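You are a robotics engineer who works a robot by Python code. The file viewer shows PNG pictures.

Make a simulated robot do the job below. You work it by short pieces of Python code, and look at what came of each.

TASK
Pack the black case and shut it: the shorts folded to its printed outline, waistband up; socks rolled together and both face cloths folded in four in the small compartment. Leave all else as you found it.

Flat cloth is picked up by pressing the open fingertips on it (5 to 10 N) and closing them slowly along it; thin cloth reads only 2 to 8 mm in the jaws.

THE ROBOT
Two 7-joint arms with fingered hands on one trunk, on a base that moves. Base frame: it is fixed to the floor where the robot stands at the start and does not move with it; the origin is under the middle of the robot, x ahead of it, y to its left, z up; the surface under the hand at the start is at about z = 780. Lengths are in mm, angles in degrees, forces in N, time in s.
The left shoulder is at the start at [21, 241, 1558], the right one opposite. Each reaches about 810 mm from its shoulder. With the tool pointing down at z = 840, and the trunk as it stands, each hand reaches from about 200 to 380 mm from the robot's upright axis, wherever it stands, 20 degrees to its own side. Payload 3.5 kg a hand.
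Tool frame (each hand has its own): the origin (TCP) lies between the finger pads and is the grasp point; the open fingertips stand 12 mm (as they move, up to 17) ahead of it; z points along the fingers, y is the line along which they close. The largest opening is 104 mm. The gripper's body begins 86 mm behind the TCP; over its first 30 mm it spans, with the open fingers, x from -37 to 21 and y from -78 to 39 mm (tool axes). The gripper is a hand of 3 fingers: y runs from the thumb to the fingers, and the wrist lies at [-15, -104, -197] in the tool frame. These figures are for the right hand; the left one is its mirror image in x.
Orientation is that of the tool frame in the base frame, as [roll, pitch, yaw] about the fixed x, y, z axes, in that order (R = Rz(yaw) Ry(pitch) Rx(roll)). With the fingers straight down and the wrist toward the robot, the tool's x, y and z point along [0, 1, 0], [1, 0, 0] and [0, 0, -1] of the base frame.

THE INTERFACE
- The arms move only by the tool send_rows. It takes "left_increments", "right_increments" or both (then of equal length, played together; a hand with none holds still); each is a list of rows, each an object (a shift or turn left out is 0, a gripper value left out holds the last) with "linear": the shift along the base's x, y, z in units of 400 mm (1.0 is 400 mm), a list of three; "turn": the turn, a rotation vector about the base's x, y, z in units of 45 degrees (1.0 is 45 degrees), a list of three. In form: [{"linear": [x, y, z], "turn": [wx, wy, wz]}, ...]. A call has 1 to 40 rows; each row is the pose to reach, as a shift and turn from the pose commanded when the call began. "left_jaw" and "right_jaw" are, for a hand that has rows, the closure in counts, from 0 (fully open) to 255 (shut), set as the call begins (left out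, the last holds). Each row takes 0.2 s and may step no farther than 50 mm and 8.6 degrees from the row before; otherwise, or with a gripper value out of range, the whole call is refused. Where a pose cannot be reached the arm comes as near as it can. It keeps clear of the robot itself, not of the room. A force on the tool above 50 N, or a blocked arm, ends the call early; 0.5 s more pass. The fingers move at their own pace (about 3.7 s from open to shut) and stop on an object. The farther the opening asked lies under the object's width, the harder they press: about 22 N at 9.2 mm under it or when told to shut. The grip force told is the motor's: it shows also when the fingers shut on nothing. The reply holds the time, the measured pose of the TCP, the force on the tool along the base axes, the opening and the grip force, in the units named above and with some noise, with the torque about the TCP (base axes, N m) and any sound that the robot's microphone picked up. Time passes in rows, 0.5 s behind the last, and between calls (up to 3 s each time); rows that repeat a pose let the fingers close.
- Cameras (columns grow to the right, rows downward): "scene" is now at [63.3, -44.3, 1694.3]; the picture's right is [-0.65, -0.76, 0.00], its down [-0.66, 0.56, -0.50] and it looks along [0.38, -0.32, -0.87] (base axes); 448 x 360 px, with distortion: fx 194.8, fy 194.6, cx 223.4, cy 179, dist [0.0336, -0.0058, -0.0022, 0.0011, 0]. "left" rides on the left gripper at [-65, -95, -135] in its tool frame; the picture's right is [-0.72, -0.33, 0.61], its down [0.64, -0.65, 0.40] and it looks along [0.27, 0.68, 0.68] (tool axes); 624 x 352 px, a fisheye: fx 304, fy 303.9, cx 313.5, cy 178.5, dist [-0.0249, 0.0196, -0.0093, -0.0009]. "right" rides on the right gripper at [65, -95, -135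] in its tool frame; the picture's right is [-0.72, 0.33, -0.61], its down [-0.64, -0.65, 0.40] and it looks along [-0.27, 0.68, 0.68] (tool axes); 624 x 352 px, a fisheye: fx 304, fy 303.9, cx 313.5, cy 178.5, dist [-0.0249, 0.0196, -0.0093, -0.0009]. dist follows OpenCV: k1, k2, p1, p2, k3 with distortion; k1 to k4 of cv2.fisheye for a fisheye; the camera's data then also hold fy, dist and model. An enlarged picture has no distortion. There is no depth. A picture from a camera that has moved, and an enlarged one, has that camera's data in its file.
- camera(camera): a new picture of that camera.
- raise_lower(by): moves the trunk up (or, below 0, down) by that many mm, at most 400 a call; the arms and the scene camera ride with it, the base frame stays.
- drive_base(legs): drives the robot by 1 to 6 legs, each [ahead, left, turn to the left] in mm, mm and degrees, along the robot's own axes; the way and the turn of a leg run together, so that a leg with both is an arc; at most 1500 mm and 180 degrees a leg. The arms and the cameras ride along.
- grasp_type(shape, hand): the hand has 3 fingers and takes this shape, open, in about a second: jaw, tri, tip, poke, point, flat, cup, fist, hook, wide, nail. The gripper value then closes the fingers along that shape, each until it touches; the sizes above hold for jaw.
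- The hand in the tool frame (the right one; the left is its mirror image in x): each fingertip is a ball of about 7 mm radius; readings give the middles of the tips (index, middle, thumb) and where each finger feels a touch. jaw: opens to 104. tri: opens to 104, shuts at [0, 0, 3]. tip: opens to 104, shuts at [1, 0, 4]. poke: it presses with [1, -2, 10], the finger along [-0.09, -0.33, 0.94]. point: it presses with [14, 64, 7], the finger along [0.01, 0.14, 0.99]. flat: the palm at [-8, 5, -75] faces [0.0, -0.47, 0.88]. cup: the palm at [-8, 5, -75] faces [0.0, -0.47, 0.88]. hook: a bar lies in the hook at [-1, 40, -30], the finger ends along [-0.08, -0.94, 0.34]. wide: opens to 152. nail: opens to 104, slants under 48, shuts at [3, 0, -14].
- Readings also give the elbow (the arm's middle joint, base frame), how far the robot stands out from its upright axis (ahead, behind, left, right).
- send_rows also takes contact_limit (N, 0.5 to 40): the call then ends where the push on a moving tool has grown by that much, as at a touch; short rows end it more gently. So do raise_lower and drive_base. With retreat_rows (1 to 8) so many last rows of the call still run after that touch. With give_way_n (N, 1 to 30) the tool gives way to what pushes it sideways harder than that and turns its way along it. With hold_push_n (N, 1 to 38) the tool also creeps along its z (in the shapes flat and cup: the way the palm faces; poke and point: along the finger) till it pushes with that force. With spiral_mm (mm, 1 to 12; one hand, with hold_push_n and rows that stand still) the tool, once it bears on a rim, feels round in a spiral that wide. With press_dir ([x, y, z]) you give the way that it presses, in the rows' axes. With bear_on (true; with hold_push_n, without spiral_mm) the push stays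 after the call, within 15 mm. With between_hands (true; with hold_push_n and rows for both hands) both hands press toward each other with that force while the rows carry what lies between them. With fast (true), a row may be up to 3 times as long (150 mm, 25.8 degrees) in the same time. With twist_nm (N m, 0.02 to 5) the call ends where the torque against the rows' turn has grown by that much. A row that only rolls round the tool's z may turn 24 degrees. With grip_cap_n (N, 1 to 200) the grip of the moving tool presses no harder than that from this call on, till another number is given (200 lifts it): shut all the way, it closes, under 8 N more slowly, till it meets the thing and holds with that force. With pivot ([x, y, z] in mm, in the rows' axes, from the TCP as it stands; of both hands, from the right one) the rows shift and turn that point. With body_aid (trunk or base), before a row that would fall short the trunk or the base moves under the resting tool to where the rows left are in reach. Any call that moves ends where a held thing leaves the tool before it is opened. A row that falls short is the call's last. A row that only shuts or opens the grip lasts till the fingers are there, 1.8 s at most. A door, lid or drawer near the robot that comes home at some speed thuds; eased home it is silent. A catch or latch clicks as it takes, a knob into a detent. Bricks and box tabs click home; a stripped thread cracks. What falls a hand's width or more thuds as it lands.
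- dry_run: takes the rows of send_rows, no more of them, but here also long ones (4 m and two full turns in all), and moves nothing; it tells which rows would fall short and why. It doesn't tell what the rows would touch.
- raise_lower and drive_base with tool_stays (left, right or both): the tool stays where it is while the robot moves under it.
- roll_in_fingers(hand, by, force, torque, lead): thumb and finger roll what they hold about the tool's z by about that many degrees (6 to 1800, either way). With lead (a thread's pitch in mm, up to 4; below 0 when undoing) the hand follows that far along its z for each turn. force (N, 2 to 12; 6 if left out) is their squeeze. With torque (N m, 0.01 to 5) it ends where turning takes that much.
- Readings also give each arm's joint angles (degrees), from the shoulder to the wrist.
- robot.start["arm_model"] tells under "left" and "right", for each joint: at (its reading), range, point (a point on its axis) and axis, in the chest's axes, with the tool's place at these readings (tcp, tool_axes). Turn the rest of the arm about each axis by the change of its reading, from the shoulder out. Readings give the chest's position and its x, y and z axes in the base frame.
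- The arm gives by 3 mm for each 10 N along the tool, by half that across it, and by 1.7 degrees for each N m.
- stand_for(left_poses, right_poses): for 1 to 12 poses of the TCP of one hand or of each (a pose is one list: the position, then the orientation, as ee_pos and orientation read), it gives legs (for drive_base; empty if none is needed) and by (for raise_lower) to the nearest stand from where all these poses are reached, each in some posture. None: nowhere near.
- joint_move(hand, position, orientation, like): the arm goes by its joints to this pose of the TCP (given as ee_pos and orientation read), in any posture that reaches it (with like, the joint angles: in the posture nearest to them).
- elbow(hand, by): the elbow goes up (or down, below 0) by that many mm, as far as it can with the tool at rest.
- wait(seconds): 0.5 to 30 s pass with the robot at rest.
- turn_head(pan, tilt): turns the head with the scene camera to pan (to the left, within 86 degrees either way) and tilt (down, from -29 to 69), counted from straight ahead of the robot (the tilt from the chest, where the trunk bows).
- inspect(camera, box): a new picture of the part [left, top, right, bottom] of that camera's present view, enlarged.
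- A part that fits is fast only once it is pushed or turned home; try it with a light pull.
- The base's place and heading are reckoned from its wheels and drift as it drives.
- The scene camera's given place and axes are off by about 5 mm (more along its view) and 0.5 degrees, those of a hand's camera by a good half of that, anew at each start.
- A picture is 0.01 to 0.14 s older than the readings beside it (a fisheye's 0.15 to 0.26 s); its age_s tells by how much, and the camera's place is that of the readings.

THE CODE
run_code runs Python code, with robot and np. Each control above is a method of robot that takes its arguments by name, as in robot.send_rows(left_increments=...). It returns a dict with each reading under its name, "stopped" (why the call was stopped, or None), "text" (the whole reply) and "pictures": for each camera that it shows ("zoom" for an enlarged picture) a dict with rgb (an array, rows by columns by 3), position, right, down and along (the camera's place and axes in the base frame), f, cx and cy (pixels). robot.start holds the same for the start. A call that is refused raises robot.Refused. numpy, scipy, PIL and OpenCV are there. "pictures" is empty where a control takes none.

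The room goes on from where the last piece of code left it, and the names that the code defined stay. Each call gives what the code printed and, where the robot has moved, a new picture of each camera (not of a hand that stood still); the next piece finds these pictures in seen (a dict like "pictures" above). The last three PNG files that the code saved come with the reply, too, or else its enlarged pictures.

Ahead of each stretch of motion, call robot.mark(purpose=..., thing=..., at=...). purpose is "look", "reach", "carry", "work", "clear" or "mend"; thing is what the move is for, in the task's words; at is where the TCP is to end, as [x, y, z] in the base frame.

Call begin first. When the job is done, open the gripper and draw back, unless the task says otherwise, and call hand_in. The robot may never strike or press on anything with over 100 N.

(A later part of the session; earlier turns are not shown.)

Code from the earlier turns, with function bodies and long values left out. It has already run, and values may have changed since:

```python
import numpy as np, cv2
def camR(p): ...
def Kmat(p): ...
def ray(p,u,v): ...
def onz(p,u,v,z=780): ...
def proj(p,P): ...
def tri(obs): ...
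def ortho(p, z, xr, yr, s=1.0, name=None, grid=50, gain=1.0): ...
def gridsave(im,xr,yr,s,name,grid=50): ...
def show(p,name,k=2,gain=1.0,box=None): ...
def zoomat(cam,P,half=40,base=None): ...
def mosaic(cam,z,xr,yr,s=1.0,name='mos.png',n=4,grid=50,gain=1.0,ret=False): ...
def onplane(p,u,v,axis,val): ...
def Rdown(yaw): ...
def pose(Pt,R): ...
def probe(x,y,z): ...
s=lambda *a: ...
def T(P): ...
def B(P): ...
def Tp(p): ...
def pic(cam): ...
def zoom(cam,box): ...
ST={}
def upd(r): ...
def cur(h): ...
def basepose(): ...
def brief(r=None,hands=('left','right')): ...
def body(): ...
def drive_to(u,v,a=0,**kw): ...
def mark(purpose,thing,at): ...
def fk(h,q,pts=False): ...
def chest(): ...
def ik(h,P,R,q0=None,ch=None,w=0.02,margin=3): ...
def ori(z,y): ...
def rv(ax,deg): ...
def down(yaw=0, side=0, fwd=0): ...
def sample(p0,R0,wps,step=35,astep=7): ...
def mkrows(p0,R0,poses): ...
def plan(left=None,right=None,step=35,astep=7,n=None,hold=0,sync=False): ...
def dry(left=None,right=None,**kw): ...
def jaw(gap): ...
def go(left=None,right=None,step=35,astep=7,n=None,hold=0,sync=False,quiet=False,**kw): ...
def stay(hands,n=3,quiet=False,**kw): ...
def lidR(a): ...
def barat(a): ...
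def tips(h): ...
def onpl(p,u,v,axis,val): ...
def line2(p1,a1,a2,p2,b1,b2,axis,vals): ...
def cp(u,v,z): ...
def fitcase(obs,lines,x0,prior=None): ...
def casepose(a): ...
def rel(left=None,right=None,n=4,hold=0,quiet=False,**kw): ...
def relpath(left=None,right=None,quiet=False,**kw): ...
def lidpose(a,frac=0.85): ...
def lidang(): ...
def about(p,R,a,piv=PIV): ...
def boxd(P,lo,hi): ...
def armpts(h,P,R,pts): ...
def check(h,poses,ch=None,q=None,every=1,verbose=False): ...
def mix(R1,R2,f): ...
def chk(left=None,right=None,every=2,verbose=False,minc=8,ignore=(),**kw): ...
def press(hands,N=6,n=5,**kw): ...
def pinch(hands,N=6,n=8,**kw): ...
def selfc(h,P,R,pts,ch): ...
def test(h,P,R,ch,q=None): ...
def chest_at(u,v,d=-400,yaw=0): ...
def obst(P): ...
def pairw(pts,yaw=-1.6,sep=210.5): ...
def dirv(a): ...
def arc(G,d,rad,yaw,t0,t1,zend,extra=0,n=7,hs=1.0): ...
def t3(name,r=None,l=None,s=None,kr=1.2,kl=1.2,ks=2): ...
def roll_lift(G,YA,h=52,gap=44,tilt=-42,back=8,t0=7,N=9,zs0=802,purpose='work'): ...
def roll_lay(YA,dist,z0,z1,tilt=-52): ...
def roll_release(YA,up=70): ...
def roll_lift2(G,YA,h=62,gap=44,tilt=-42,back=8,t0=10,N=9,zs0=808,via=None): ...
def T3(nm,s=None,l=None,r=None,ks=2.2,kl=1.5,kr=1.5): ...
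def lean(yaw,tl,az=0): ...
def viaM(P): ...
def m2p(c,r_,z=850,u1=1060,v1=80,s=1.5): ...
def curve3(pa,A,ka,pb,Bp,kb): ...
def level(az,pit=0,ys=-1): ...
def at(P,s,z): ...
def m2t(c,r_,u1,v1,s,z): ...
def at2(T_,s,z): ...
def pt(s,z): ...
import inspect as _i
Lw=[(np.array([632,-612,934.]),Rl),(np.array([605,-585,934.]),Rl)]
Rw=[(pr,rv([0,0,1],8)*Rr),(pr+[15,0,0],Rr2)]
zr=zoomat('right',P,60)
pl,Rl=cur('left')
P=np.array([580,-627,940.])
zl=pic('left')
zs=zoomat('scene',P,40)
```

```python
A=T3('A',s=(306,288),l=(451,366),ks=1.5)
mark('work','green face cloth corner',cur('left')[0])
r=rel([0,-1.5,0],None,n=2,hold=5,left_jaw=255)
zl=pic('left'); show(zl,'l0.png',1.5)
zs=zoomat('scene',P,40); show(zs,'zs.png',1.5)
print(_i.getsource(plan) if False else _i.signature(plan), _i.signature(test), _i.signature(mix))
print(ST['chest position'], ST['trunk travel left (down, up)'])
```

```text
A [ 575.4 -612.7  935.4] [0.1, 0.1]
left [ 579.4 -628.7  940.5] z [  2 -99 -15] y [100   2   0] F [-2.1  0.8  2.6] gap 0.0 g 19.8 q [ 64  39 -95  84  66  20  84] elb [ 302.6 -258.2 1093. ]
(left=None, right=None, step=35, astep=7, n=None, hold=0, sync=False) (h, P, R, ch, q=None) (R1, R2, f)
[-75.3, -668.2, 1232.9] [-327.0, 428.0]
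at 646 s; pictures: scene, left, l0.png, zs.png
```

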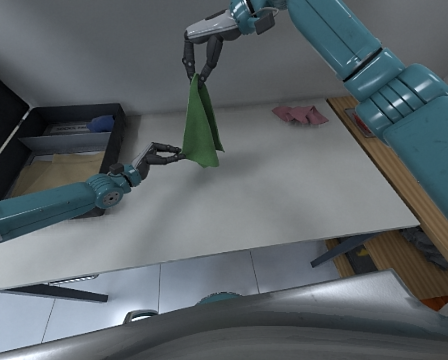

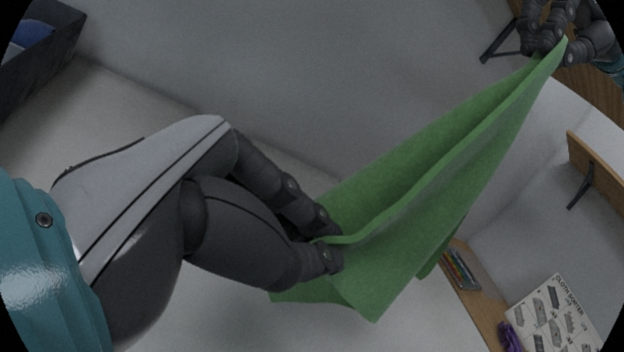

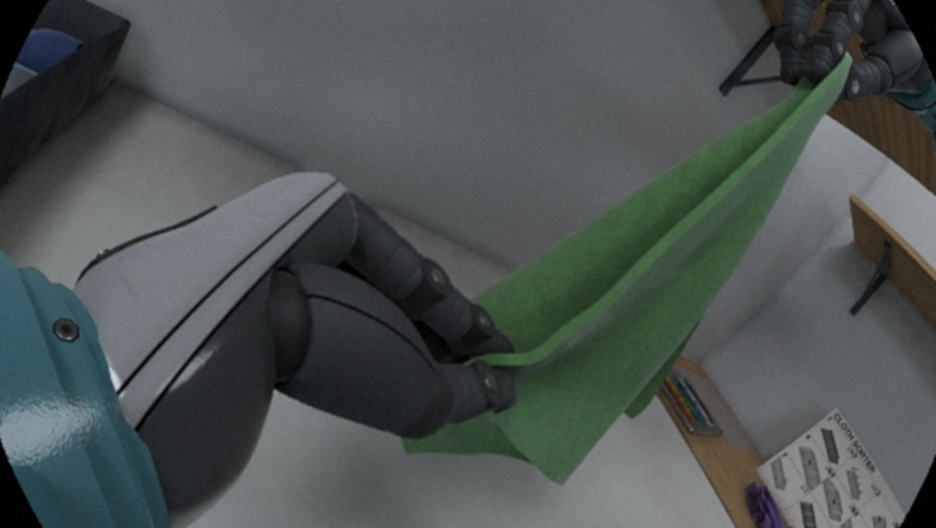

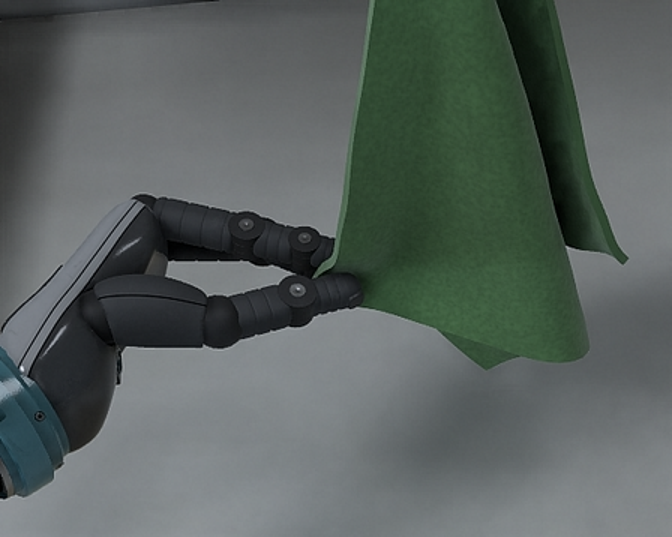

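```python
print(ST['stands out'])
ch=chest(); print(ch)
print(chest_at(33,-671,-326,0))
print(test('left',*cur('left'),ch))
print([j['range'] for j in robot.start['arm_model']['left']['joints']] if 'joints' in robot.start['arm_model']['left'] else robot.start['arm_model']['left'])
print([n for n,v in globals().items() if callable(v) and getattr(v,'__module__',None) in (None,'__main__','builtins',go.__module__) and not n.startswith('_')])
ps=pic('scene')
mosaic('scene',781,(250,1050),(-1350,-300),0.8,'mos.png',gain=1.3)
```

```text
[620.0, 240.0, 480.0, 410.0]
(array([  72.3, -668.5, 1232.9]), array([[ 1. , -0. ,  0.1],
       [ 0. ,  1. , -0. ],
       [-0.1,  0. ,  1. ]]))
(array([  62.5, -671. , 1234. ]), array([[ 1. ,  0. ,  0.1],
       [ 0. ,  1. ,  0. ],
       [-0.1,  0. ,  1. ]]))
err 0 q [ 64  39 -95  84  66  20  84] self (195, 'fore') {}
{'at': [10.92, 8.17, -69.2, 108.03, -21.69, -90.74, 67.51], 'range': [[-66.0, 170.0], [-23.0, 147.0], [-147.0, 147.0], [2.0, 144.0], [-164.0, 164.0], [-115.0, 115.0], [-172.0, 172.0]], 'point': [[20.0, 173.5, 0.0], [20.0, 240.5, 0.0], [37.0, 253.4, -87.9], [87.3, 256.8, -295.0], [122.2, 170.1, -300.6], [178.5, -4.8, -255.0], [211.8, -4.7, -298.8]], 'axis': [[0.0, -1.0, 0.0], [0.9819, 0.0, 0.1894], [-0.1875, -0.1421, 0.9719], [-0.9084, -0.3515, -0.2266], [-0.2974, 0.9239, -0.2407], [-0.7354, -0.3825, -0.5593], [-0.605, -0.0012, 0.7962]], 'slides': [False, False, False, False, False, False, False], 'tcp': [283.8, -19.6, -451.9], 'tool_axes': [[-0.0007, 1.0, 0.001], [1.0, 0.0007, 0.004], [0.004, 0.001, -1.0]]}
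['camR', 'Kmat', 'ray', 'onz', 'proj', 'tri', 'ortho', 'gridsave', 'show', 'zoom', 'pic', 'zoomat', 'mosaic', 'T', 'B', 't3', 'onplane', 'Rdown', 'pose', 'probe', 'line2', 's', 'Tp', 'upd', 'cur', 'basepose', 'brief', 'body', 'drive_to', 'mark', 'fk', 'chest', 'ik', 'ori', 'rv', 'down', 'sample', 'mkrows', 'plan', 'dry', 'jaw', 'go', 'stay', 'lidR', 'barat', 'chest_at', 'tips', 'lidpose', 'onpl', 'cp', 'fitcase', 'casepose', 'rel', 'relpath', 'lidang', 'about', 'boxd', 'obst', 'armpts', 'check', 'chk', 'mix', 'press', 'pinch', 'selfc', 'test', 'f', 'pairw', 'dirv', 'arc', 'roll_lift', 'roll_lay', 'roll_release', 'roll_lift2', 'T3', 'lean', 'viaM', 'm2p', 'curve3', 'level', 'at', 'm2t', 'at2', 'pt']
at 646 s; pictures: mos.png
```

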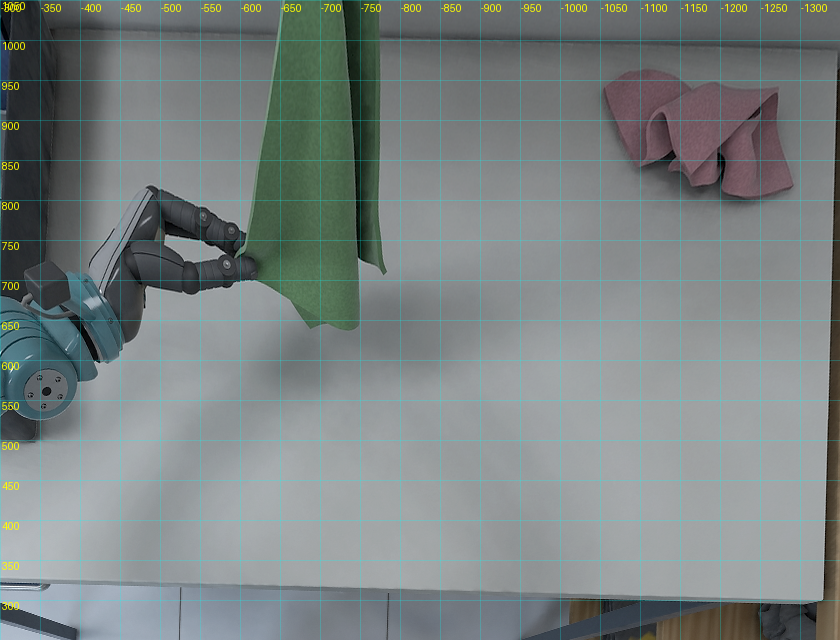

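```python
for d in (-250,-326,-400,-450): print(d,chest_at(0,0,d,0)[0],chest_at(0,0,d,0)[1][:,0])
qL=np.array(ST['left_joint angles']); qR=np.array(ST['right_joint angles']); print(qL,qR)
```

```text
-250 [   0.    0. 1310.] [1. 0. 0.]
-326 [  29.5    0.  1234. ] [ 1.   0.  -0.1]
-400 [  58.    0. 1160.] [ 1.   0.  -0.2]
-450 [  76.6    0.  1110. ] [ 1.   0.  -0.2]
[ 63.6  39.4 -95.3  84.2  66.2  20.4  83.9] [ 83.5  22.1 -52.6  71.7  95.  -71.9 -17.8]
at 646 s; pictures: none, as the robot has not moved
```

```python
out=ik('left',*cur('left'),q0=qL,ch=chest()); print(out)
print(check('left',[cur('left')],ch=chest(),q=qL))
def tst(h,poses,ch,q):
    res=[]
    for P,R in poses:
        o=ik(h,np.array(P,float),R,q0=q,ch=ch); q=o[0]
        res.append(o)
    return res
```

```text
(array([ 63.5,  39.5, -95.2,  84.3,  66.3,  20.2,  83.8]), np.float64(8.237409039545603e-05), np.float64(2.3401311311932875e-05), [array([  92.1, -495. , 1230.8]), array([  92.1, -428. , 1230.8]), array([ 150.9, -370.5, 1193.2]), array([ 302.1, -258.2, 1093.3]), array([ 367.9, -300.4, 1041.9]), array([ 471.5, -433.3,  955.4]), array([ 505.4, -476.1,  948.7])])
left ikerr 0 {} q [ 64  39 -95  84  66  20  84]
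(array([ 63.5,  39.5, -95.2,  84.3,  66.3,  20.2,  83.8]), {'lid': (291, 'upper', 0), 'handle': (460, 'upper', 0), 'case': (78, 'fore', 0), 'table': (127, 'fore', 0), 'shelf': (420, 'cam', 0), 'wall': (399, 'knuckle', 0), 'desk': (762, 'thumb', 0), 'bracket': (367, 'knuckle', 0)})
at 646 s; pictures: none, as the robot has not moved
```

```python
RNG=np.array(robot.start['arm_model']['left']['range'])
def run1(h,poses,ch,q):
    out=[]
    for P,R in poses:
        P=np.array(P,float)
        q,e,ea,pts=ik(h,P,R,q0=q,ch=ch)
        out.append((q,e,ea,armpts(h,P,R,pts),selfc(h,P,R,pts,ch),pts))
    return out
def hh(a,b):
    A=np.array([x[0] for x in a]);Bb=np.array([x[0] for x in b])
    d=np.linalg.norm(A[:,None]-Bb[None],axis=2)-np.array([x[1] for x in a])[:,None]-np.array([x[1] for x in b])[None]
    i,j=np.unravel_index(np.argmin(d),d.shape); return round(float(d[i,j])),a[i][2],b[j][2]
def ev2(L,Rr,ch,qL,qR,verbose=True):
    a=run1('left',L,ch,qL); b=run1('right',Rr,ch,qR)
    for i,(x,y) in enumerate(zip(a,b)):
        if verbose: print(i,'L e%.0f/%.0f'%(x[1],x[2]),x[0].round().astype(int),x[4],'R e%.0f/%.0f'%(y[1],y[2]),y[0].round().astype(int),y[4],hh(x[3],y[3]))
    return a,b
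print([(np.round(cur('left')[1].inv().apply(a[0]-cur('left')[0])),a[1],a[2]) for a in run1('left',[cur('left')],chest(),qL)[0][3]])
# option 2: left near, right far, y=+v ; option 1: left far, right near, y=-v
for (bu,bv,hd) in ((-60,-671,0),(-60,-671,25)):
  ch=chest_at(bu,bv,-326,hd)
  print('opt2',bu,bv,hd)
  L=[((580,-600,1040),down(-10)),((400,-600,1040),down(30)),((297,-600,1040),down(50)),((297,-440,885),down(50)),((297,-560,803),down(50))]
  Rr=[((580,-812,1040),down(50)),((550,-750,1040),down(70)),((509,-600,1040),down(80)),((509,-440,885),down(80)),((509,-560,803),down(80))]
  ev2(L,Rr,ch,qL,qR)
for (bu,bv,hd) in ((-60,-671,0),(-60,-671,-25)):
  ch=chest_at(bu,bv,-326,hd)
  print('opt1',bu,bv,hd)
  L=[((580,-600,1040),down(-30)),((550,-650,1040),down(-60)),((509,-750,1040),down(-80)),((509,-910,885),down(-80)),((509,-790,803),down(-80))]
  Rr=[((580,-812,1040),down(20)),((400,-800,1040),down(-30)),((297,-750,1040),down(-50)),((297,-910,885),down(-50)),((297,-790,803),down(-50))]
  ev2(L,Rr,ch,qL,qR)
```

```text
[(array([-255., -484., -251.]), 58, 'upper'), (array([ -94., -271., -394.]), 50, 'fore'), (array([-223., -441., -279.]), 58, 'upper'), (array([ -72., -238., -355.]), 50, 'fore'), (array([-191., -399., -308.]), 58, 'upper'), (array([ -51., -204., -315.]), 50, 'fore'), (array([-159., -356., -337.]), 58, 'upper'), (array([ -29., -171., -276.]), 50, 'fore'), (array([-126., -313., -365.]), 58, 'upper'), (array([  -7., -138., -237.]), 50, 'fore'), (array([ -94., -271., -394.]), 58, 'upper'), (array([  15., -104., -197.]), 50, 'fore'), (array([   8.,  -60., -140.]), 45, 'hand'), (array([  3., -20., -95.]), 36, 'palm'), (array([ -0.,  25., -60.]), 26, 'knuckle'), (array([  0., -48., -55.]), 20, 'thumb'), (array([ -65.,  -95., -135.]), 26, 'cam')]
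opt2 -60 -671 0
0 L e0/0 [ 106   16 -109   70   77  -53   53] (162, 'fore') R e0/0 [ 83  24 -62  58  81 -68 -22] (187, 'fore') (137, 'knuckle', 'knuckle')
1 L e0/0 [ 118   15 -113  111   74  -88  126] (118, 'fore') R e0/0 [ 83  17 -61  54  88 -74 -39] (170, 'fore') (103, 'cam', 'cam')
2 L e0/0 [ 121    7 -110  122   91  -98  159] (53, 'fore') R e0/0 [ 85  -2 -64  46  86 -72 -38] (130, 'fore') (58, 'cam', 'fore')
3 L e0/0 [ 107   28 -140  133   52  -86  164] (66, 'fore') R e54/6 [ 77 -20 -90  28 100 -42 -42] (92, 'fore') (89, 'cam', 'fore')
4 L e0/0 [  88    5 -133  109   57  -89  169] (73, 'fore') R e25/3 [ 70 -18 -88  11 111 -46 -68] (86, 'fore') (78, 'fore', 'fore')
opt2 -60 -671 25
0 L e30/4 [ 95 -20 -90  35  74 -52  26] (98, 'fore') R e0/0 [ 68  71 -55  94  86 -63  -7] (293, 'fore') (137, 'knuckle', 'knuckle')
1 L e0/0 [102 -11 -96  85  61 -91 102] (110, 'fore') R e0/0 [ 70  64 -55  93  93 -68 -22] (274, 'cam') (103, 'cam', 'cam')
2 L e0/0 [ 102  -12  -94  102   70 -111  135] (27, 'fore') R e0/0 [ 76  43 -61  90  84 -70 -14] (227, 'fore') (94, 'cam', 'cam')
3 L e0/0 [  91   12 -116  111   47  -91  133] (107, 'fore') R e0/0 [ 70  10 -69  50  76 -51 -24] (142, 'fore') (94, 'cam', 'cam')
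4 L e0/0 [  76  -10 -119   89   44  -92  139] (64, 'fore') R e0/0 [ 57  29 -68  65  78 -45 -31] (177, 'fore') (94, 'cam', 'cam')
opt1 -60 -671 0
0 L e0/0 [ 101   20 -100   66   86  -50   20] (172, 'fore') R e0/0 [ 80  26 -63  73  57 -71  22] (192, 'fore') (123, 'cam', 'cam')
1 L e0/0 [ 94  15 -88  58 101 -56 -20] (163, 'fore') R e0/0 [  89   30  -82  118   52 -112  109] (126, 'fore') (84, 'cam', 'cam')
2 L e0/0 [ 93  -1 -84  44 106 -63 -39] (130, 'fore') R e0/0 [ 108   12 -100  123   84 -112  159] (53, 'fore') (68, 'fore', 'cam')
3 L e58/7 [ 77 -20 -90  29  99 -41 -41] (92, 'fore') R e0/0 [  97   38 -129  133   46  -95  155] (66, 'fore') (89, 'fore', 'cam')
4 L e27/3 [ 69 -19 -83  11 106 -45 -67] (84, 'fore') R e0/0 [  80   13 -124  111   49  -97  162] (73, 'fore') (80, 'fore', 'cam')
opt1 -60 -671 -25
0 L e0/0 [102  64 -99 101  71 -57  38] (255, 'fore') R e17/2 [ 95 -20 -90  20  93 -51  -6] (98, 'fore') (123, 'cam', 'cam')
1 L e0/0 [ 98  60 -93  96  91 -52   1] (254, 'fore') R e0/0 [ 110   -3 -105   92   68  -81  104] (119, 'fore') (84, 'cam', 'cam')
2 L e0/0 [ 96  46 -90  90  99 -54 -14] (229, 'fore') R e0/0 [ 113  -12 -101  103   80  -99  138] (30, 'fore') (94, 'cam', 'cam')
3 L e0/0 [ 80  10 -92  47  97 -42 -24] (148, 'fore') R e0/0 [ 100    9 -126  112   53  -82  140] (111, 'fore') (94, 'cam', 'cam')
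4 L e0/0 [ 70  29 -93  64  96 -33 -30] (189, 'fore') R e0/0 [  84  -13 -127   90   52  -85  145] (67, 'fore') (94, 'cam', 'cam')
at 646 s; pictures: none, as the robot has not moved
```

```python
def g2(sgn,th,sp=27):
    # sgn=+1 left, -1 right ; th = tool pitch forward from straight down ; splay about the cloth normal
    return down(0,0,th)*rv([0,1,0],-sgn*sp*SG)
SG=1
print(g2(1,90).as_matrix()[:,2], g2(1,0).as_matrix()[:,2])
if g2(1,90).as_matrix()[1,2]>0: SG=-1
print(g2(1,90).as_matrix()[:,2], g2(1,0).as_matrix()[:,2])
for (bu,bv,hd,d) in ((-70,-671,0,-326),(-70,-671,12,-326),(-110,-671,10,-380)):
  ch=chest_at(bu,bv,d,hd)
  print('----',bu,bv,hd,d)
  L=[((520,-600,1040),down(-10)),((400,-650,1040),down(25)),((297,-700,1040),down(45)),((297,-535,885),down(45)),((297,-665,803),down(45))]
  Rr=[((520,-812,1040),down(50)),((550,-780,1040),down(70)),((509,-700,1040),down(80)),((509,-535,885),down(80)),((509,-665,803),down(80))]
  vc=-640
  L+=[((297,-600,900),down(0,0,20)),((270,vc+55,790),g2(1,75)),((296,vc+45,778),g2(1,75)),((380,vc+45,880),g2(1,20)),((490,vc+45,808),g2(1,-5))]
  Rr+=[((400,-750,900),down(30,0,20)),((270,vc-55,790),g2(-1,75)),((296,vc-45,778),g2(-1,75)),((380,vc-45,880),g2(-1,20)),((490,vc-45,808),g2(-1,-5))]
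  a,b=ev2(L,Rr,ch,qL,qR)
```

```text
[ 0.9 -0.5 -0. ] [ 0.  -0.5 -0.9]
[ 0.9 -0.5 -0. ] [ 0.  -0.5 -0.9]
---- -70 -671 0 -326
0 L e0/0 [ 111   21 -113   87   72  -55   66] (169, 'fore') R e0/0 [ 78  33 -61  79  78 -70 -10] (208, 'fore') (137, 'knuckle', 'knuckle')
1 L e0/0 [ 118    7 -113  103   75  -84  122] (121, 'fore') R e0/0 [ 83  18 -58  50  88 -76 -44] (172, 'fore') (99, 'cam', 'cam')
2 L e0/0 [ 119  -10 -108  103   93  -97  152] (57, 'fore') R e0/0 [ 82  12 -60  57  88 -77 -42] (159, 'fore') (43, 'cam', 'fore')
3 L e0/0 [ 105   10 -134  124   62  -85  166] (70, 'fore') R e20/2 [ 78 -20 -87  13 110 -51 -60] (93, 'fore') (72, 'cam', 'fore')
4 L e0/0 [  88  -13 -131   92   65  -86  162] (77, 'fore') R e7/1 [ 70  -8 -84  11 115 -53 -79] (103, 'fore') (54, 'fore', 'upper')
5 L e0/0 [ 103   -3 -144  133   25  -98  157] (-8, 'fore') R e189/21 [ 68  -1 -61   5 116 -43 -67] (115, 'fore') (79, 'cam', 'cam')
6 L e0/0 [  40   17 -138   68  -77 -112  151] (40, 'fore') R e0/0 [ -15  -17    3   64  143  -71 -160] (-50, 'fore') (65, 'cam', 'cam')
7 L e0/0 [  39   14 -136   60  -75 -108  156] (41, 'fore') R e0/0 [  -8  -17    4   55  143  -72 -163] (-50, 'fore') (45, 'cam', 'cam')
8 L e0/0 [  88   35 -134  120  -19  -63  147] (89, 'fore') R e5/2 [ 47  35 -87 115 161  59 -71] (69, 'fore') (45, 'cam', 'cam')
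9 L e0/0 [  93   15 -144   76   10  -13  156] (170, 'fore') R e14/6 [  89    8 -144   65  161    7    8] (152, 'fore') (45, 'cam', 'cam')
---- -70 -671 12 -326
0 L e0/0 [ 106    3 -107   69   78  -53   53] (132, 'fore') R e0/0 [ 71  53 -56  95  79 -69  -3] (248, 'fore') (137, 'knuckle', 'knuckle')
1 L e0/0 [ 115   -7 -110   90   75  -80  113] (112, 'fore') R e0/0 [ 76  41 -54  73  89 -75 -33] (230, 'fore') (99, 'cam', 'cam')
2 L e0/0 [ 117  -20 -104   93   88  -98  142] (31, 'fore') R e0/0 [ 76  34 -57  78  88 -76 -31] (211, 'fore') (75, 'cam', 'upper')
3 L e0/0 [ 103    1 -129  114   62  -84  154] (79, 'fore') R e0/0 [ 70   3 -65  42  79 -56 -41] (125, 'fore') (94, 'cam', 'fore')
4 L e0/0 [  81  -20 -126   82   58  -89  148] (59, 'fore') R e0/0 [ 58  20 -62  53  84 -53 -53] (152, 'fore') (88, 'cam', 'fore')
5 L e0/0 [ 105  -10 -140  126   23  -89  149] (5, 'fore') R e0/0 [  2  29 -18 129  13 -58  18] (85, 'fore') (79, 'cam', 'cam')
6 L e0/0 [  44    8 -144   63  -75 -106  156] (29, 'fore') R e0/0 [-18   2 -21  69   6  68  -4] (1, 'fore') (65, 'cam', 'cam')
7 L e0/0 [  42    5 -142   53  -74 -102  162] (28, 'fore') R e0/0 [-12   0 -21  61   6  69  -4] (0, 'fore') (45, 'cam', 'cam')
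8 L e0/0 [  94   16 -139  110  -16  -56  156] (119, 'fore') R e0/0 [-12 -11  -7 125   2 -48  12] (-38, 'fore') (45, 'cam', 'cam')
9 L e0/0 [  80    6 -120   57   75  -16   68] (139, 'fore') R e0/0 [ 21  -7   3  87   9 -66  18] (-10, 'fore') (45, 'cam', 'cam')
---- -110 -671 10 -380
0 L e0/0 [ 112    3 -102   62   82  -59   45] (130, 'fore') R e0/0 [ 83  46 -54  85  81 -76  -7] (242, 'fore') (137, 'knuckle', 'knuckle')
1 L e0/0 [ 123   -5 -106   86   80  -84  105] (119, 'fore') R e0/0 [ 88  33 -53  60  89 -82 -37] (211, 'fore') (99, 'cam', 'cam')
2 L e0/0 [ 128  -17 -101   89   94  -99  136] (54, 'fore') R e0/0 [ 87  27 -55  67  89 -83 -35] (196, 'fore') (57, 'cam', 'fore')
3 L e0/0 [ 115    4 -124  116   69  -85  149] (96, 'fore') R e0/0 [ 81  -3 -62  32  82 -62 -46] (126, 'fore') (74, 'cam', 'fore')
4 L e0/0 [  97  -20 -124   87   69  -87  149] (86, 'fore') R e0/0 [ 68  17 -60  50  84 -60 -52] (159, 'fore') (71, 'cam', 'fore')
5 L e0/0 [ 120   -6 -135  130   31  -84  147] (24, 'fore') R e0/0 [ 19  35 -23 130  20 -67  24] (112, 'fore') (79, 'cam', 'cam')
6 L e0/0 [  58   13 -144   82  -75 -106  148] (48, 'fore') R e0/0 [-18   6 -23  87   9  54  -7] (-5, 'fore') (65, 'cam', 'cam')
7 L e0/0 [  57   10 -142   74  -73 -103  152] (67, 'fore') R e0/0 [-12   5 -23  80   9  55  -6] (-5, 'fore') (45, 'cam', 'cam')
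8 L e0/0 [ 105   20 -135  115   -8  -53  151] (130, 'fore') R e0/0 [  0 -12  -8 129   1 -61  13] (-42, 'fore') (45, 'cam', 'cam')
9 L e0/0 [  87   11 -111   63   75  -25   66] (156, 'fore') R e0/0 [ 31  -8   2  88   8 -74  19] (13, 'fore') (45, 'cam', 'cam')
at 646 s; pictures: none, as the robot has not moved
```

```python
rng=np.random.default_rng(0)
def sols(h,P,R,ch,n=14):
    S=[]
    for i in range(n):
        q0=np.array([rng.uniform(0,110),rng.uniform(0,70),rng.uniform(-130,10),rng.uniform(40,120),rng.uniform(-120,120),rng.uniform(-80,80),rng.uniform(-120,120)])
        q,e,ea,pts=ik(h,np.array(P,float),R,q0=q0,ch=ch)
        if e<1 and ea<1:
            m=np.minimum(q-RNG[:,0],RNG[:,1]-q).min(); S.append((min(m,selfc(h,P,R,pts,ch)[0]/2),q.round().astype(int),selfc(h,P,R,pts,ch)[0],pts[3].round()))
    S.sort(key=lambda s:-s[0]); return S
for bu,d in ((-70,-326),(-130,-400)):
  ch=chest_at(bu,-671,d,0)
  for th,sp in ((70,27),(70,45),(60,50)):
    S=sols('left',(296,-626,778),g2(1,th,sp),ch)
    print(bu,d,th,sp)
    for s_ in S[:3]: print('   ',round(s_[0]),s_[1],s_[2],s_[3])
```

```text
-70 -326 70 27
    13 [  27   20 -105   66  -97  -87  151] 26 [  82. -352.  958.]
    13 [   7   19  -67   66 -129  -69  159] 28 [   1. -357.  939.]
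    12 [  32   18 -115   66   91   93  -29] 24 [ 103. -359.  965.]
-70 -326 70 45
    30 [  28   23 -101   58   66   82   -6] 61 [  86. -341.  963.]
    30 [ 17  23 -79  58  47  73   0] 59 [  46. -341.  951.]
    30 [ 19  23 -83  58  50  75  -1] 59 [  54. -340.  953.]
-70 -326 60 50
    34 [ 28  28 -98  67  65  72   1] 69 [  85. -314.  973.]
    34 [ 21  28 -86  67  55  66   4] 67 [  61. -313.  965.]
    33 [ 19  28 -81  67  50  64   6] 66 [  50. -314.  961.]
-130 -400 70 27
    19 [  53   24 -125   88  -79  -96  141] 48 [ 133. -330.  938.]
    19 [  54   23 -126   88  -78  -96  141] 49 [ 134. -332.  939.]
    18 [ 30  31 -90  89  78  72 -39] 35 [  43. -302.  899.]
-130 -400 70 45
    41 [ 32  34 -87  82  62  65 -12] 82 [  49. -287.  910.]
    41 [  42   33 -104   82   74   74  -16] 87 [  88. -290.  927.]
    38 [ 23  33 -74  82  51  59  -7] 77 [  19. -292.  897.]
-130 -400 60 50
    46 [ 39  38 -95  88  71  61  -8] 91 [  70. -269.  931.]
    45 [ 37  38 -92  88  69  60  -7] 90 [  63. -269.  928.]
    45 [ 37  38 -92  88  69  60  -7] 90 [  64. -269.  928.]
at 646 s; pictures: none, as the robot has not moved
```

```python
def best(h,P,R,ch,seeds):
    b=(-99,None)
    for q0 in seeds:
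        q,e,ea,pts=ik(h,np.array(P,float),R,q0=np.array(q0,float),ch=ch)
        m=min(np.minimum(q-RNG[:,0],RNG[:,1]-q).min(),selfc(h,P,R,pts,ch)[0]/2,(582-np.linalg.norm(pts[1]-pts[5]))/2)-2*e
        if m>b[0]: b=(m,q)
    return b
vc=-640
sL=[(100,10,-110,100,70,-85,140),(70,20,-70,100,40,-100,140)]; sR=[(75,30,-60,70,85,-70,-35),(50,30,-40,70,60,-60,-20)]; s2=[(32,34,-87,82,62,65,-12)]; s3=[(80,20,-110,60,75,-20,60),(50,20,-70,60,30,-40,50)]
import time; t=time.time()
for bu,bv,hd,d in ((-110,-671,10,-390),(-110,-700,15,-390),(-110,-740,20,-390),(-90,-700,15,-350),(-90,-760,25,-350),(-120,-720,15,-420),(-100,-700,10,-390)):
    ch=chest_at(bu,bv,d,hd)
    m=[best('left',P,down(45),ch,sL)[0] for P in ((297,vc-60,1040),(297,vc+105,885),(297,vc-25,803))]
    m+=[best('right',P,down(80),ch,sR)[0] for P in ((509,vc-60,1040),(509,vc+105,885),(509,vc-25,803))]
    m+=[best('left',(296,vc+45,778),g2(1,70,45),ch,s2)[0],best('right',(296,vc-45,778),g2(-1,70,45),ch,s2)[0]]
    m+=[best('left',(490,vc+45,808),g2(1,-5,45),ch,s3)[0],best('right',(490,vc-45,808),g2(-1,-5,45),ch,s3)[0]]
    print(bu,bv,hd,d,np.round(m))
print(time.time()-t)
```

```text
-110 -671 10 -390 [ 6. 19.  7. 32.  7. 20. 43. 28. 28. 55.]
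-110 -700 15 -390 [ 7. 22.  7. 33. 11. 26. 39. 22. 18. 51.]
-110 -740 20 -390 [ 9. 27.  9. 35. 11. 30. 33. 15.  8. 48.]
-90 -700 15 -350 [ 7. 25.  8. 38.  8. 21. 22. 26. 12. 57.]
-90 -760 25 -350 [  8.  26.  14.  40.  14.  31.  10.  17. -27.  50.]
-120 -720 15 -420 [ 6. 21. 11. 31.  9. 29. 52. 18. 25. 47.]
-100 -700 10 -390 [ 6. 20. 12. 34.  4. 21. 46. 18. 33. 54.]
4.0000715255737305
at 646 s; pictures: none, as the robot has not moved
```

```python
def slerpv(a,b,f):
    a=a/np.linalg.norm(a);b=b/np.linalg.norm(b);w=np.arccos(np.clip(a@b,-1,1)); return (np.sin((1-f)*w)*a+np.sin(f*w)*b)/np.sin(w)
pl,Rl=cur('left'); pr,Rr=cur('right')
pr1=np.array([650,-775,1104.]); d1=dirv(150)
Rl1=down(17); Rr1=down(62)
Lw=[];Rw=[]
for f in np.linspace(0,1,7)[1:]:
    R_=pr+(pr1-pr)*f; L_=R_+slerpv(pl-pr,d1,f)*208
    Lw.append((L_,mix(Rl,Rl1,f))); Rw.append((R_,mix(Rr,Rr1,f)))
print([w[0].round() for w in Lw])
qL=np.array(ST['left_joint angles']); qR=np.array(ST['right_joint angles'])
a,b=ev2(Lw,Rw,chest(),qL,qR)
ok=chk(Lw,Rw,step=25,astep=5,sync=True)
```

```text
[array([ 549., -625.,  954.]), array([ 522., -624.,  973.]), array([ 499., -628.,  999.]), array([ 482., -637., 1031.]), array([ 472., -652., 1066.]), array([ 470., -671., 1104.])]
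0 L e0/0 [ 44  44 -63 103  37 -15  94] (167, 'fore') R e0/0 [ 85  22 -54  70  94 -73 -19] (184, 'fore') (213, 'knuckle', 'knuckle')
1 L e0/0 [ 47  45 -61 118  30 -41 100] (141, 'fore') R e0/0 [ 86  22 -55  68  93 -74 -21] (185, 'fore') (196, 'knuckle', 'knuckle')
2 L e0/0 [ 56  41 -64 127  31 -67 102] (112, 'fore') R e0/0 [ 87  22 -56  67  91 -75 -22] (185, 'fore') (180, 'knuckle', 'knuckle')
3 L e0/0 [ 68  31 -66 129  36 -92 103] (96, 'fore') R e0/0 [ 88  22 -57  65  90 -76 -24] (184, 'fore') (164, 'knuckle', 'knuckle')
4 L e0/0 [  79   18  -68  122   44 -111  104] (89, 'fore') R e0/0 [ 89  22 -58  63  88 -77 -25] (184, 'fore') (142, 'cam', 'cam')
5 L e0/0 [ 102    9  -82  109   64 -112  110] (98, 'fore') R e0/0 [ 89  22 -60  62  87 -78 -27] (183, 'fore') (112, 'cam', 'cam')
left ikerr 0 {} q [ 102    9  -82  109   64 -112  110]
right ikerr 0 {} q [ 89  22 -60  62  87 -78 -27]
dry 17 rows: every row is in reach
at 646 s; pictures: scene
```

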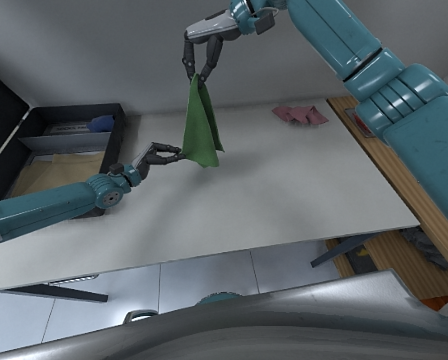

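```python
pr1=np.array([650,-775,1080.])
Lw=[];Rw=[]
for f in np.linspace(0,1,7)[1:]:
    R_=pr+(pr1-pr)*f; L_=R_+slerpv(pl-pr,d1,f)*208
    Lw.append((L_,mix(Rl,Rl1,f))); Rw.append((R_,mix(Rr,Rr1,f)))
mark('carry','green face cloth',Lw[-1][0])
r=go(Lw,Rw,step=25,astep=5,sync=True)
r=drive_to(-110,-690,13)
print(r['stopped'],basepose(),cur('left')[0],cur('right')[0])
zs=pic('scene'); show(zs,'s.png',2)
```

```text
left [ 470.2 -671.  1080.3] z [   0    0 -100] y [96 29  0] F [0.6 0.3 0.2] gap 0.0 g 19.8 q [  95    8  -80  110   57 -115  108] elb [ 395.3 -411.7 1229. ]
right [ 650.  -775.1 1080.4] z [   0    0 -100] y [47 88  0] F [-1.3  0.2 -0.1] gap 0.0 g 22.5 q [ 87  23 -61  63  87 -75 -27] elb [  378.1 -1003.7  1199. ]
None [-106.2 -688.    12.6] [ 317.1 -596.3 1081.5] [ 515.3 -659.2 1080.9]
at 653 s; pictures: scene, right, left, s.png
```

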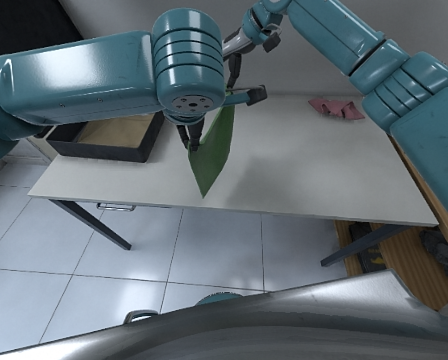

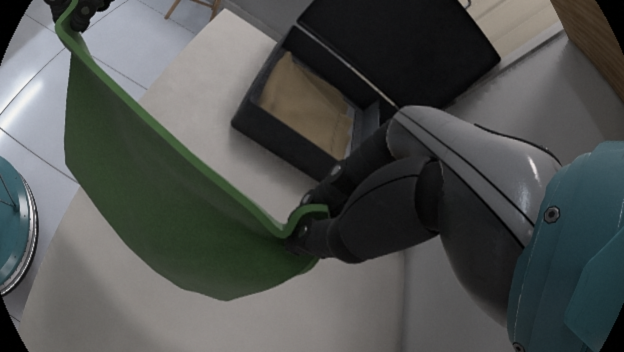

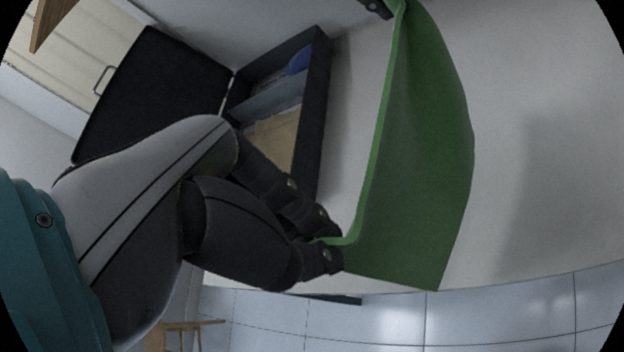

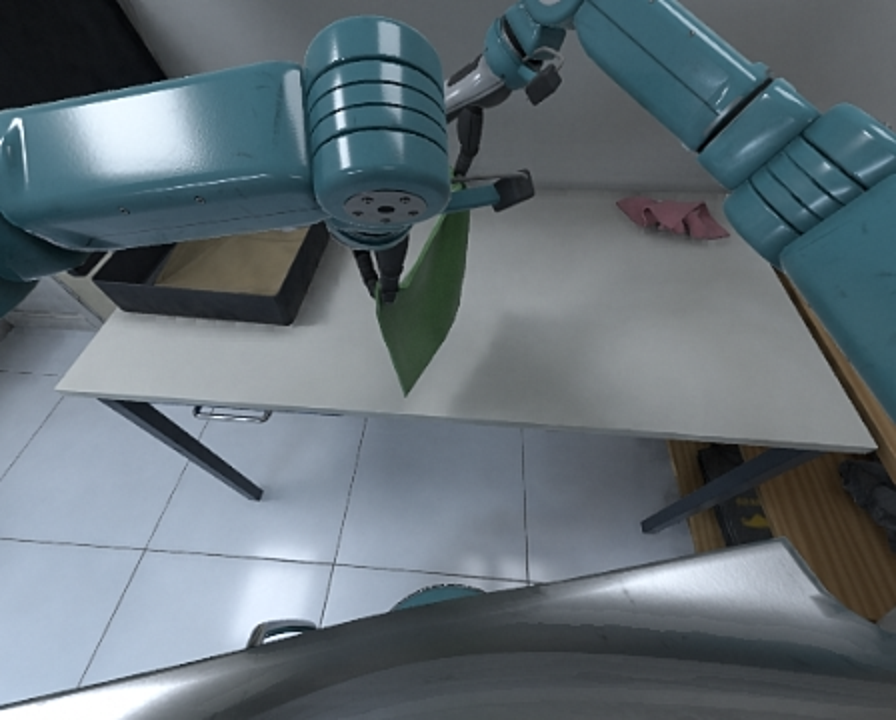

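```python
zl=pic('left'); show(zl,'l.png',1.5); zr=pic('right'); show(zr,'r.png',1.5)
mosaic('scene',781,(230,700),(-1000,-350),1.3,'mos.png',gain=1.3)
```

```text
at 655 s; pictures: l.png, r.png, mos.png
```

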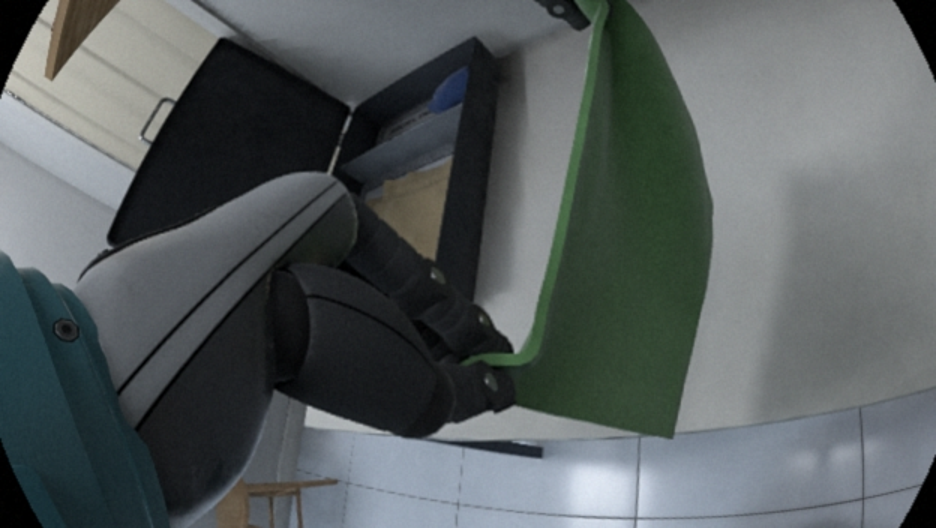

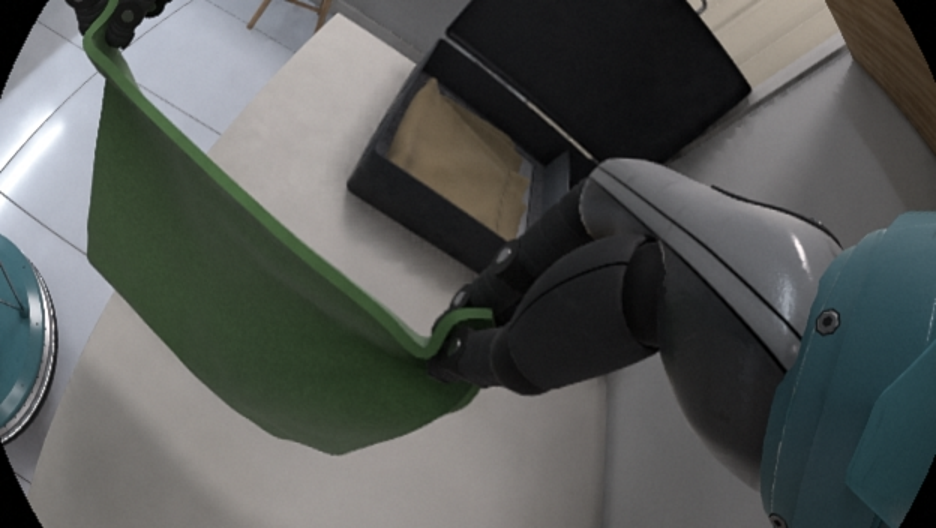

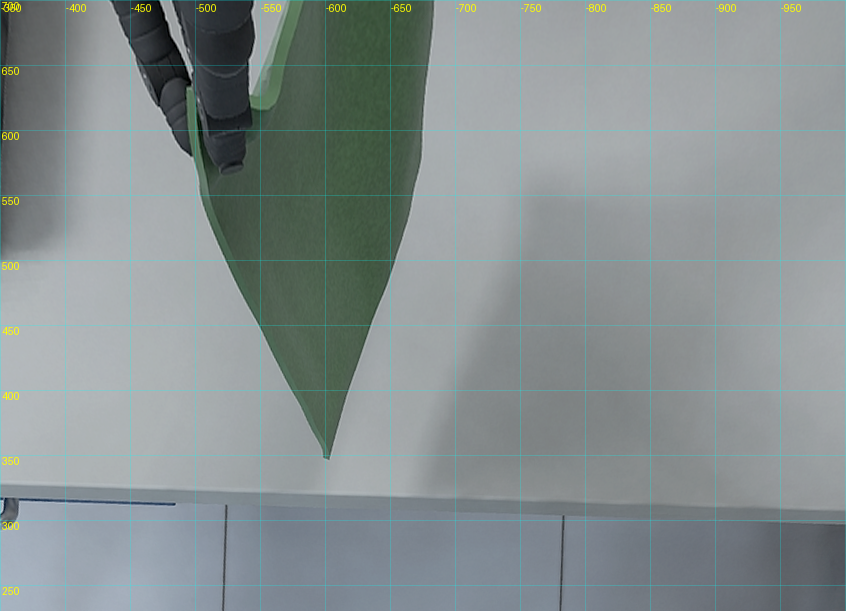

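```python
D=T3('D',s=(407,395),l=(673,437),r=(88,260),ks=2)
C=T3('C',l=(712,205),r=(338,455),ks=2)
for c,r_ in ((400,436),(660,437),(900,396)): print('edge L',onz(zl,c/1.5,r_/1.5,781))
for c,r_ in ((215,140),(110,295),(40,450)): print('edge R',onz(zr,c/1.5,r_/1.5,781))
pl,Rl=cur('left'); pr,Rr=cur('right')
z1=zoomat('left',pr,50); show(z1,'z1.png',1.2)
z2=zoomat('right',pl,50); show(z2,'z2.png',1.2)
z3=zoomat('right',pr,45); show(z3,'z3.png',1.2)
```

```text
D [ 308.7 -608.7  858.2] [10.2, 8.1, 2.2]
C [ 612.8 -654.5  699.1] [14.1, 14.1]
edge L [ 330.7 -234.6  781. ]
edge L [ 315.6 -585.6  781. ]
edge L [ 309.3 -822.3  781. ]
edge R [ 329.9 -379.7  781. ]
edge R [ 322.2 -603.6  781. ]
edge R [ 316.4 -764.7  781. ]
at 655 s; pictures: z1.png, z2.png, z3.png
```

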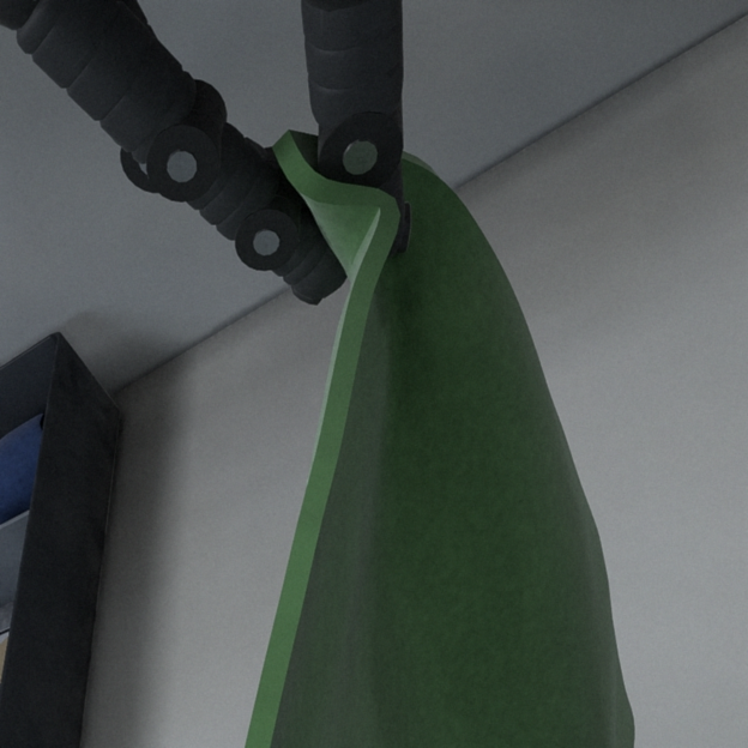

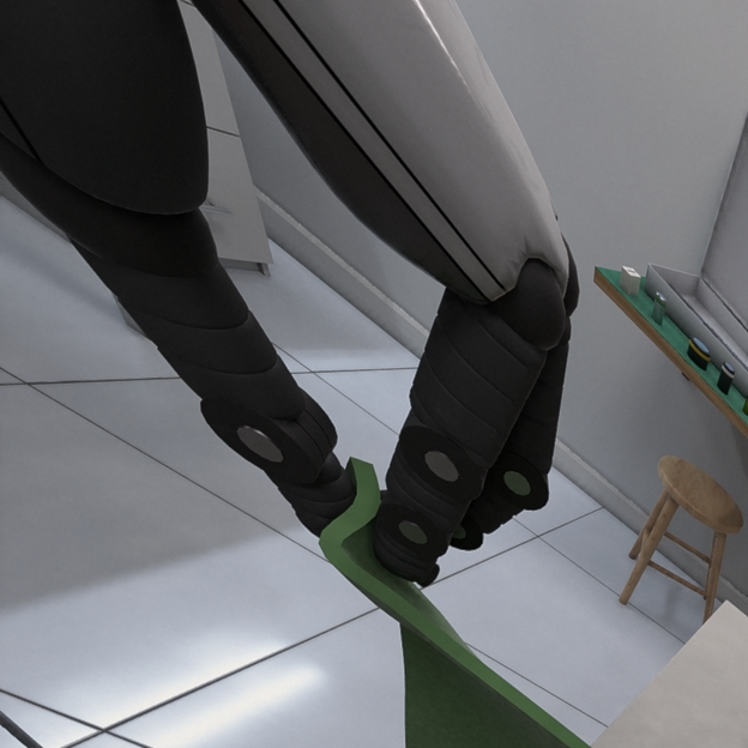

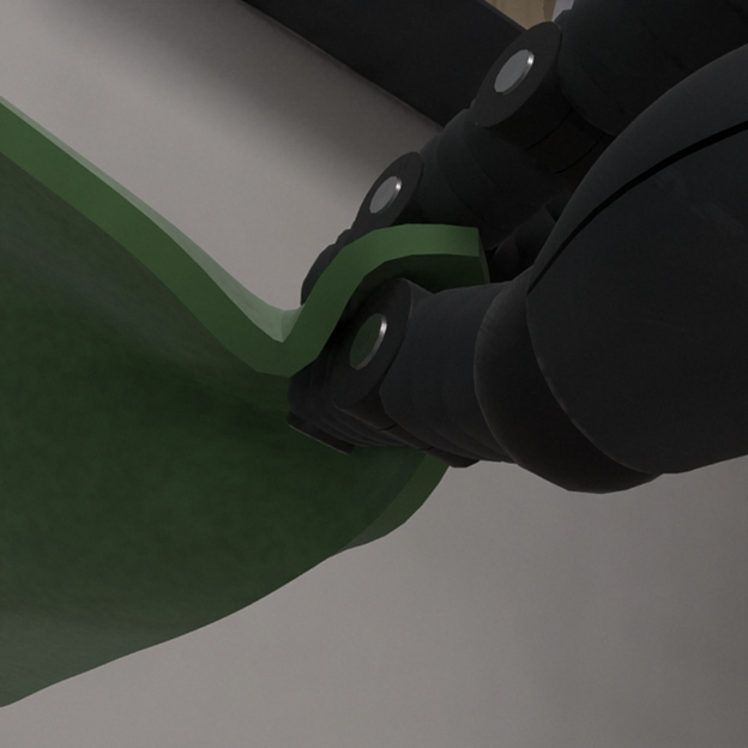

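```python
mark('carry','green face cloth',[296,-700,1030])
r=upd(robot.raise_lower(by=-50)); print(r['stopped'],cur('left')[0],cur('right')[0])
eS=dirv(88.3); eN=dirv(-1.7)
P0=np.array([294,-700,0.]); SEP=211
def pw(s_,z,yl=45,yr=84):
    a=P0+eS*s_+[0,0,z]; return (a,down(yl)),(a+eN*SEP,down(yr))
prof=[(0,1028),(0,1016),(25,1003),(70,972),(125,924),(160,888)]
W=[pw(*x) for x in prof]
Lw=[w[0] for w in W]; Rw=[w[1] for w in W]
qL=np.array(ST['left_joint angles']); qR=np.array(ST['right_joint angles'])
a,b=ev2(Lw,Rw,chest(),qL,qR)
ok=chk(Lw,Rw,step=25,astep=5,sync=True)
```

```text
None [ 316.9 -596.5 1032.7] [ 514.8 -659.1 1032.2]
0 L e0/0 [ 112  -15  -92   92   78 -112  135] (43, 'fore') R e0/0 [ 77  23 -36  71  76 -93 -37] (188, 'fore') (57, 'cam', 'upper')
1 L e0/0 [ 111  -16  -93   92   77 -111  136] (41, 'fore') R e0/0 [ 76  24 -36  71  76 -92 -38] (188, 'fore') (56, 'cam', 'upper')
2 L e0/0 [ 110  -11  -95   98   76 -110  137] (48, 'fore') R e0/0 [ 75  20 -38  69  74 -89 -38] (179, 'fore') (63, 'cam', 'fore')
3 L e0/0 [ 107   -3  -99  106   72 -107  139] (63, 'fore') R e0/0 [ 75  14 -41  63  71 -84 -38] (163, 'fore') (68, 'cam', 'fore')
4 L e0/0 [ 104    6 -106  113   65 -102  140] (84, 'fore') R e0/0 [ 75   6 -44  51  68 -76 -42] (142, 'fore') (73, 'cam', 'fore')
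5 L e0/0 [ 101   11 -111  115   59  -98  140] (98, 'fore') R e0/0 [ 76  -2 -45  36  67 -69 -49] (127, 'fore') (75, 'cam', 'fore')
left ikerr 0 {} q [ 100   12 -110  115   58  -99  139]
right ikerr 0 {} q [ 76  -2 -45  36  67 -69 -49]
dry 13 rows: every row is in reach
at 657 s; pictures: scene, right, left
```

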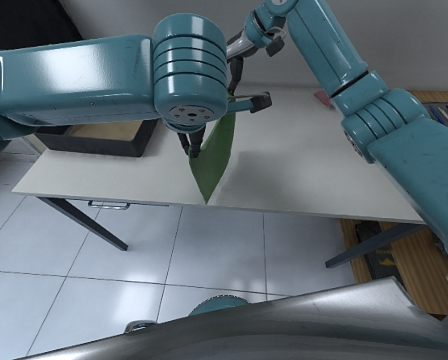

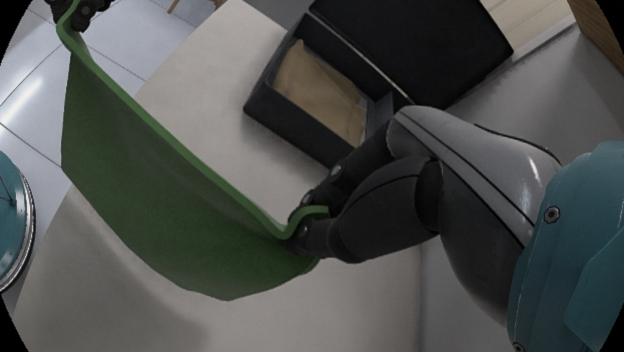

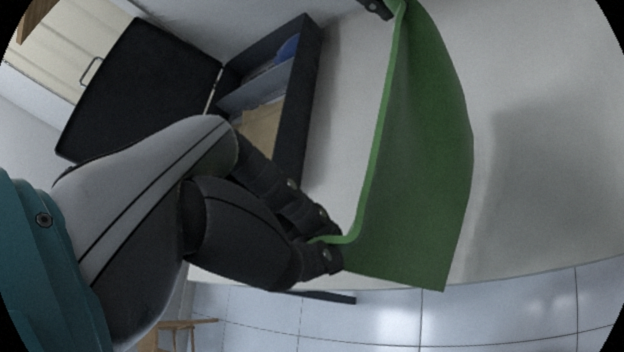

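```python
Pc=np.array([520,-665,820.])
zs=zoomat('scene',[430,-640,870],55); show(zs,'zs.png',1.5,1.3)
zl=zoomat('left',Pc,90); show(zl,'zl.png',1.2,1.4)
zr=zoomat('right',Pc,90); show(zr,'zr.png',1.2,1.4)
for p,k in ((zs,1.5),(zl,1.2),(zr,1.2)): print(proj(p,[533,-665,812])*k, proj(p,[304,-592,812])*k)
```

```text
[[379.2 211.3]] [[245.1 486.7]]
[[233.1 618.7]] [[195.  825.2]]
[[514.7 340. ]] [[214.6 127.5]]
at 658 s; pictures: zs.png, zl.png, zr.png
```

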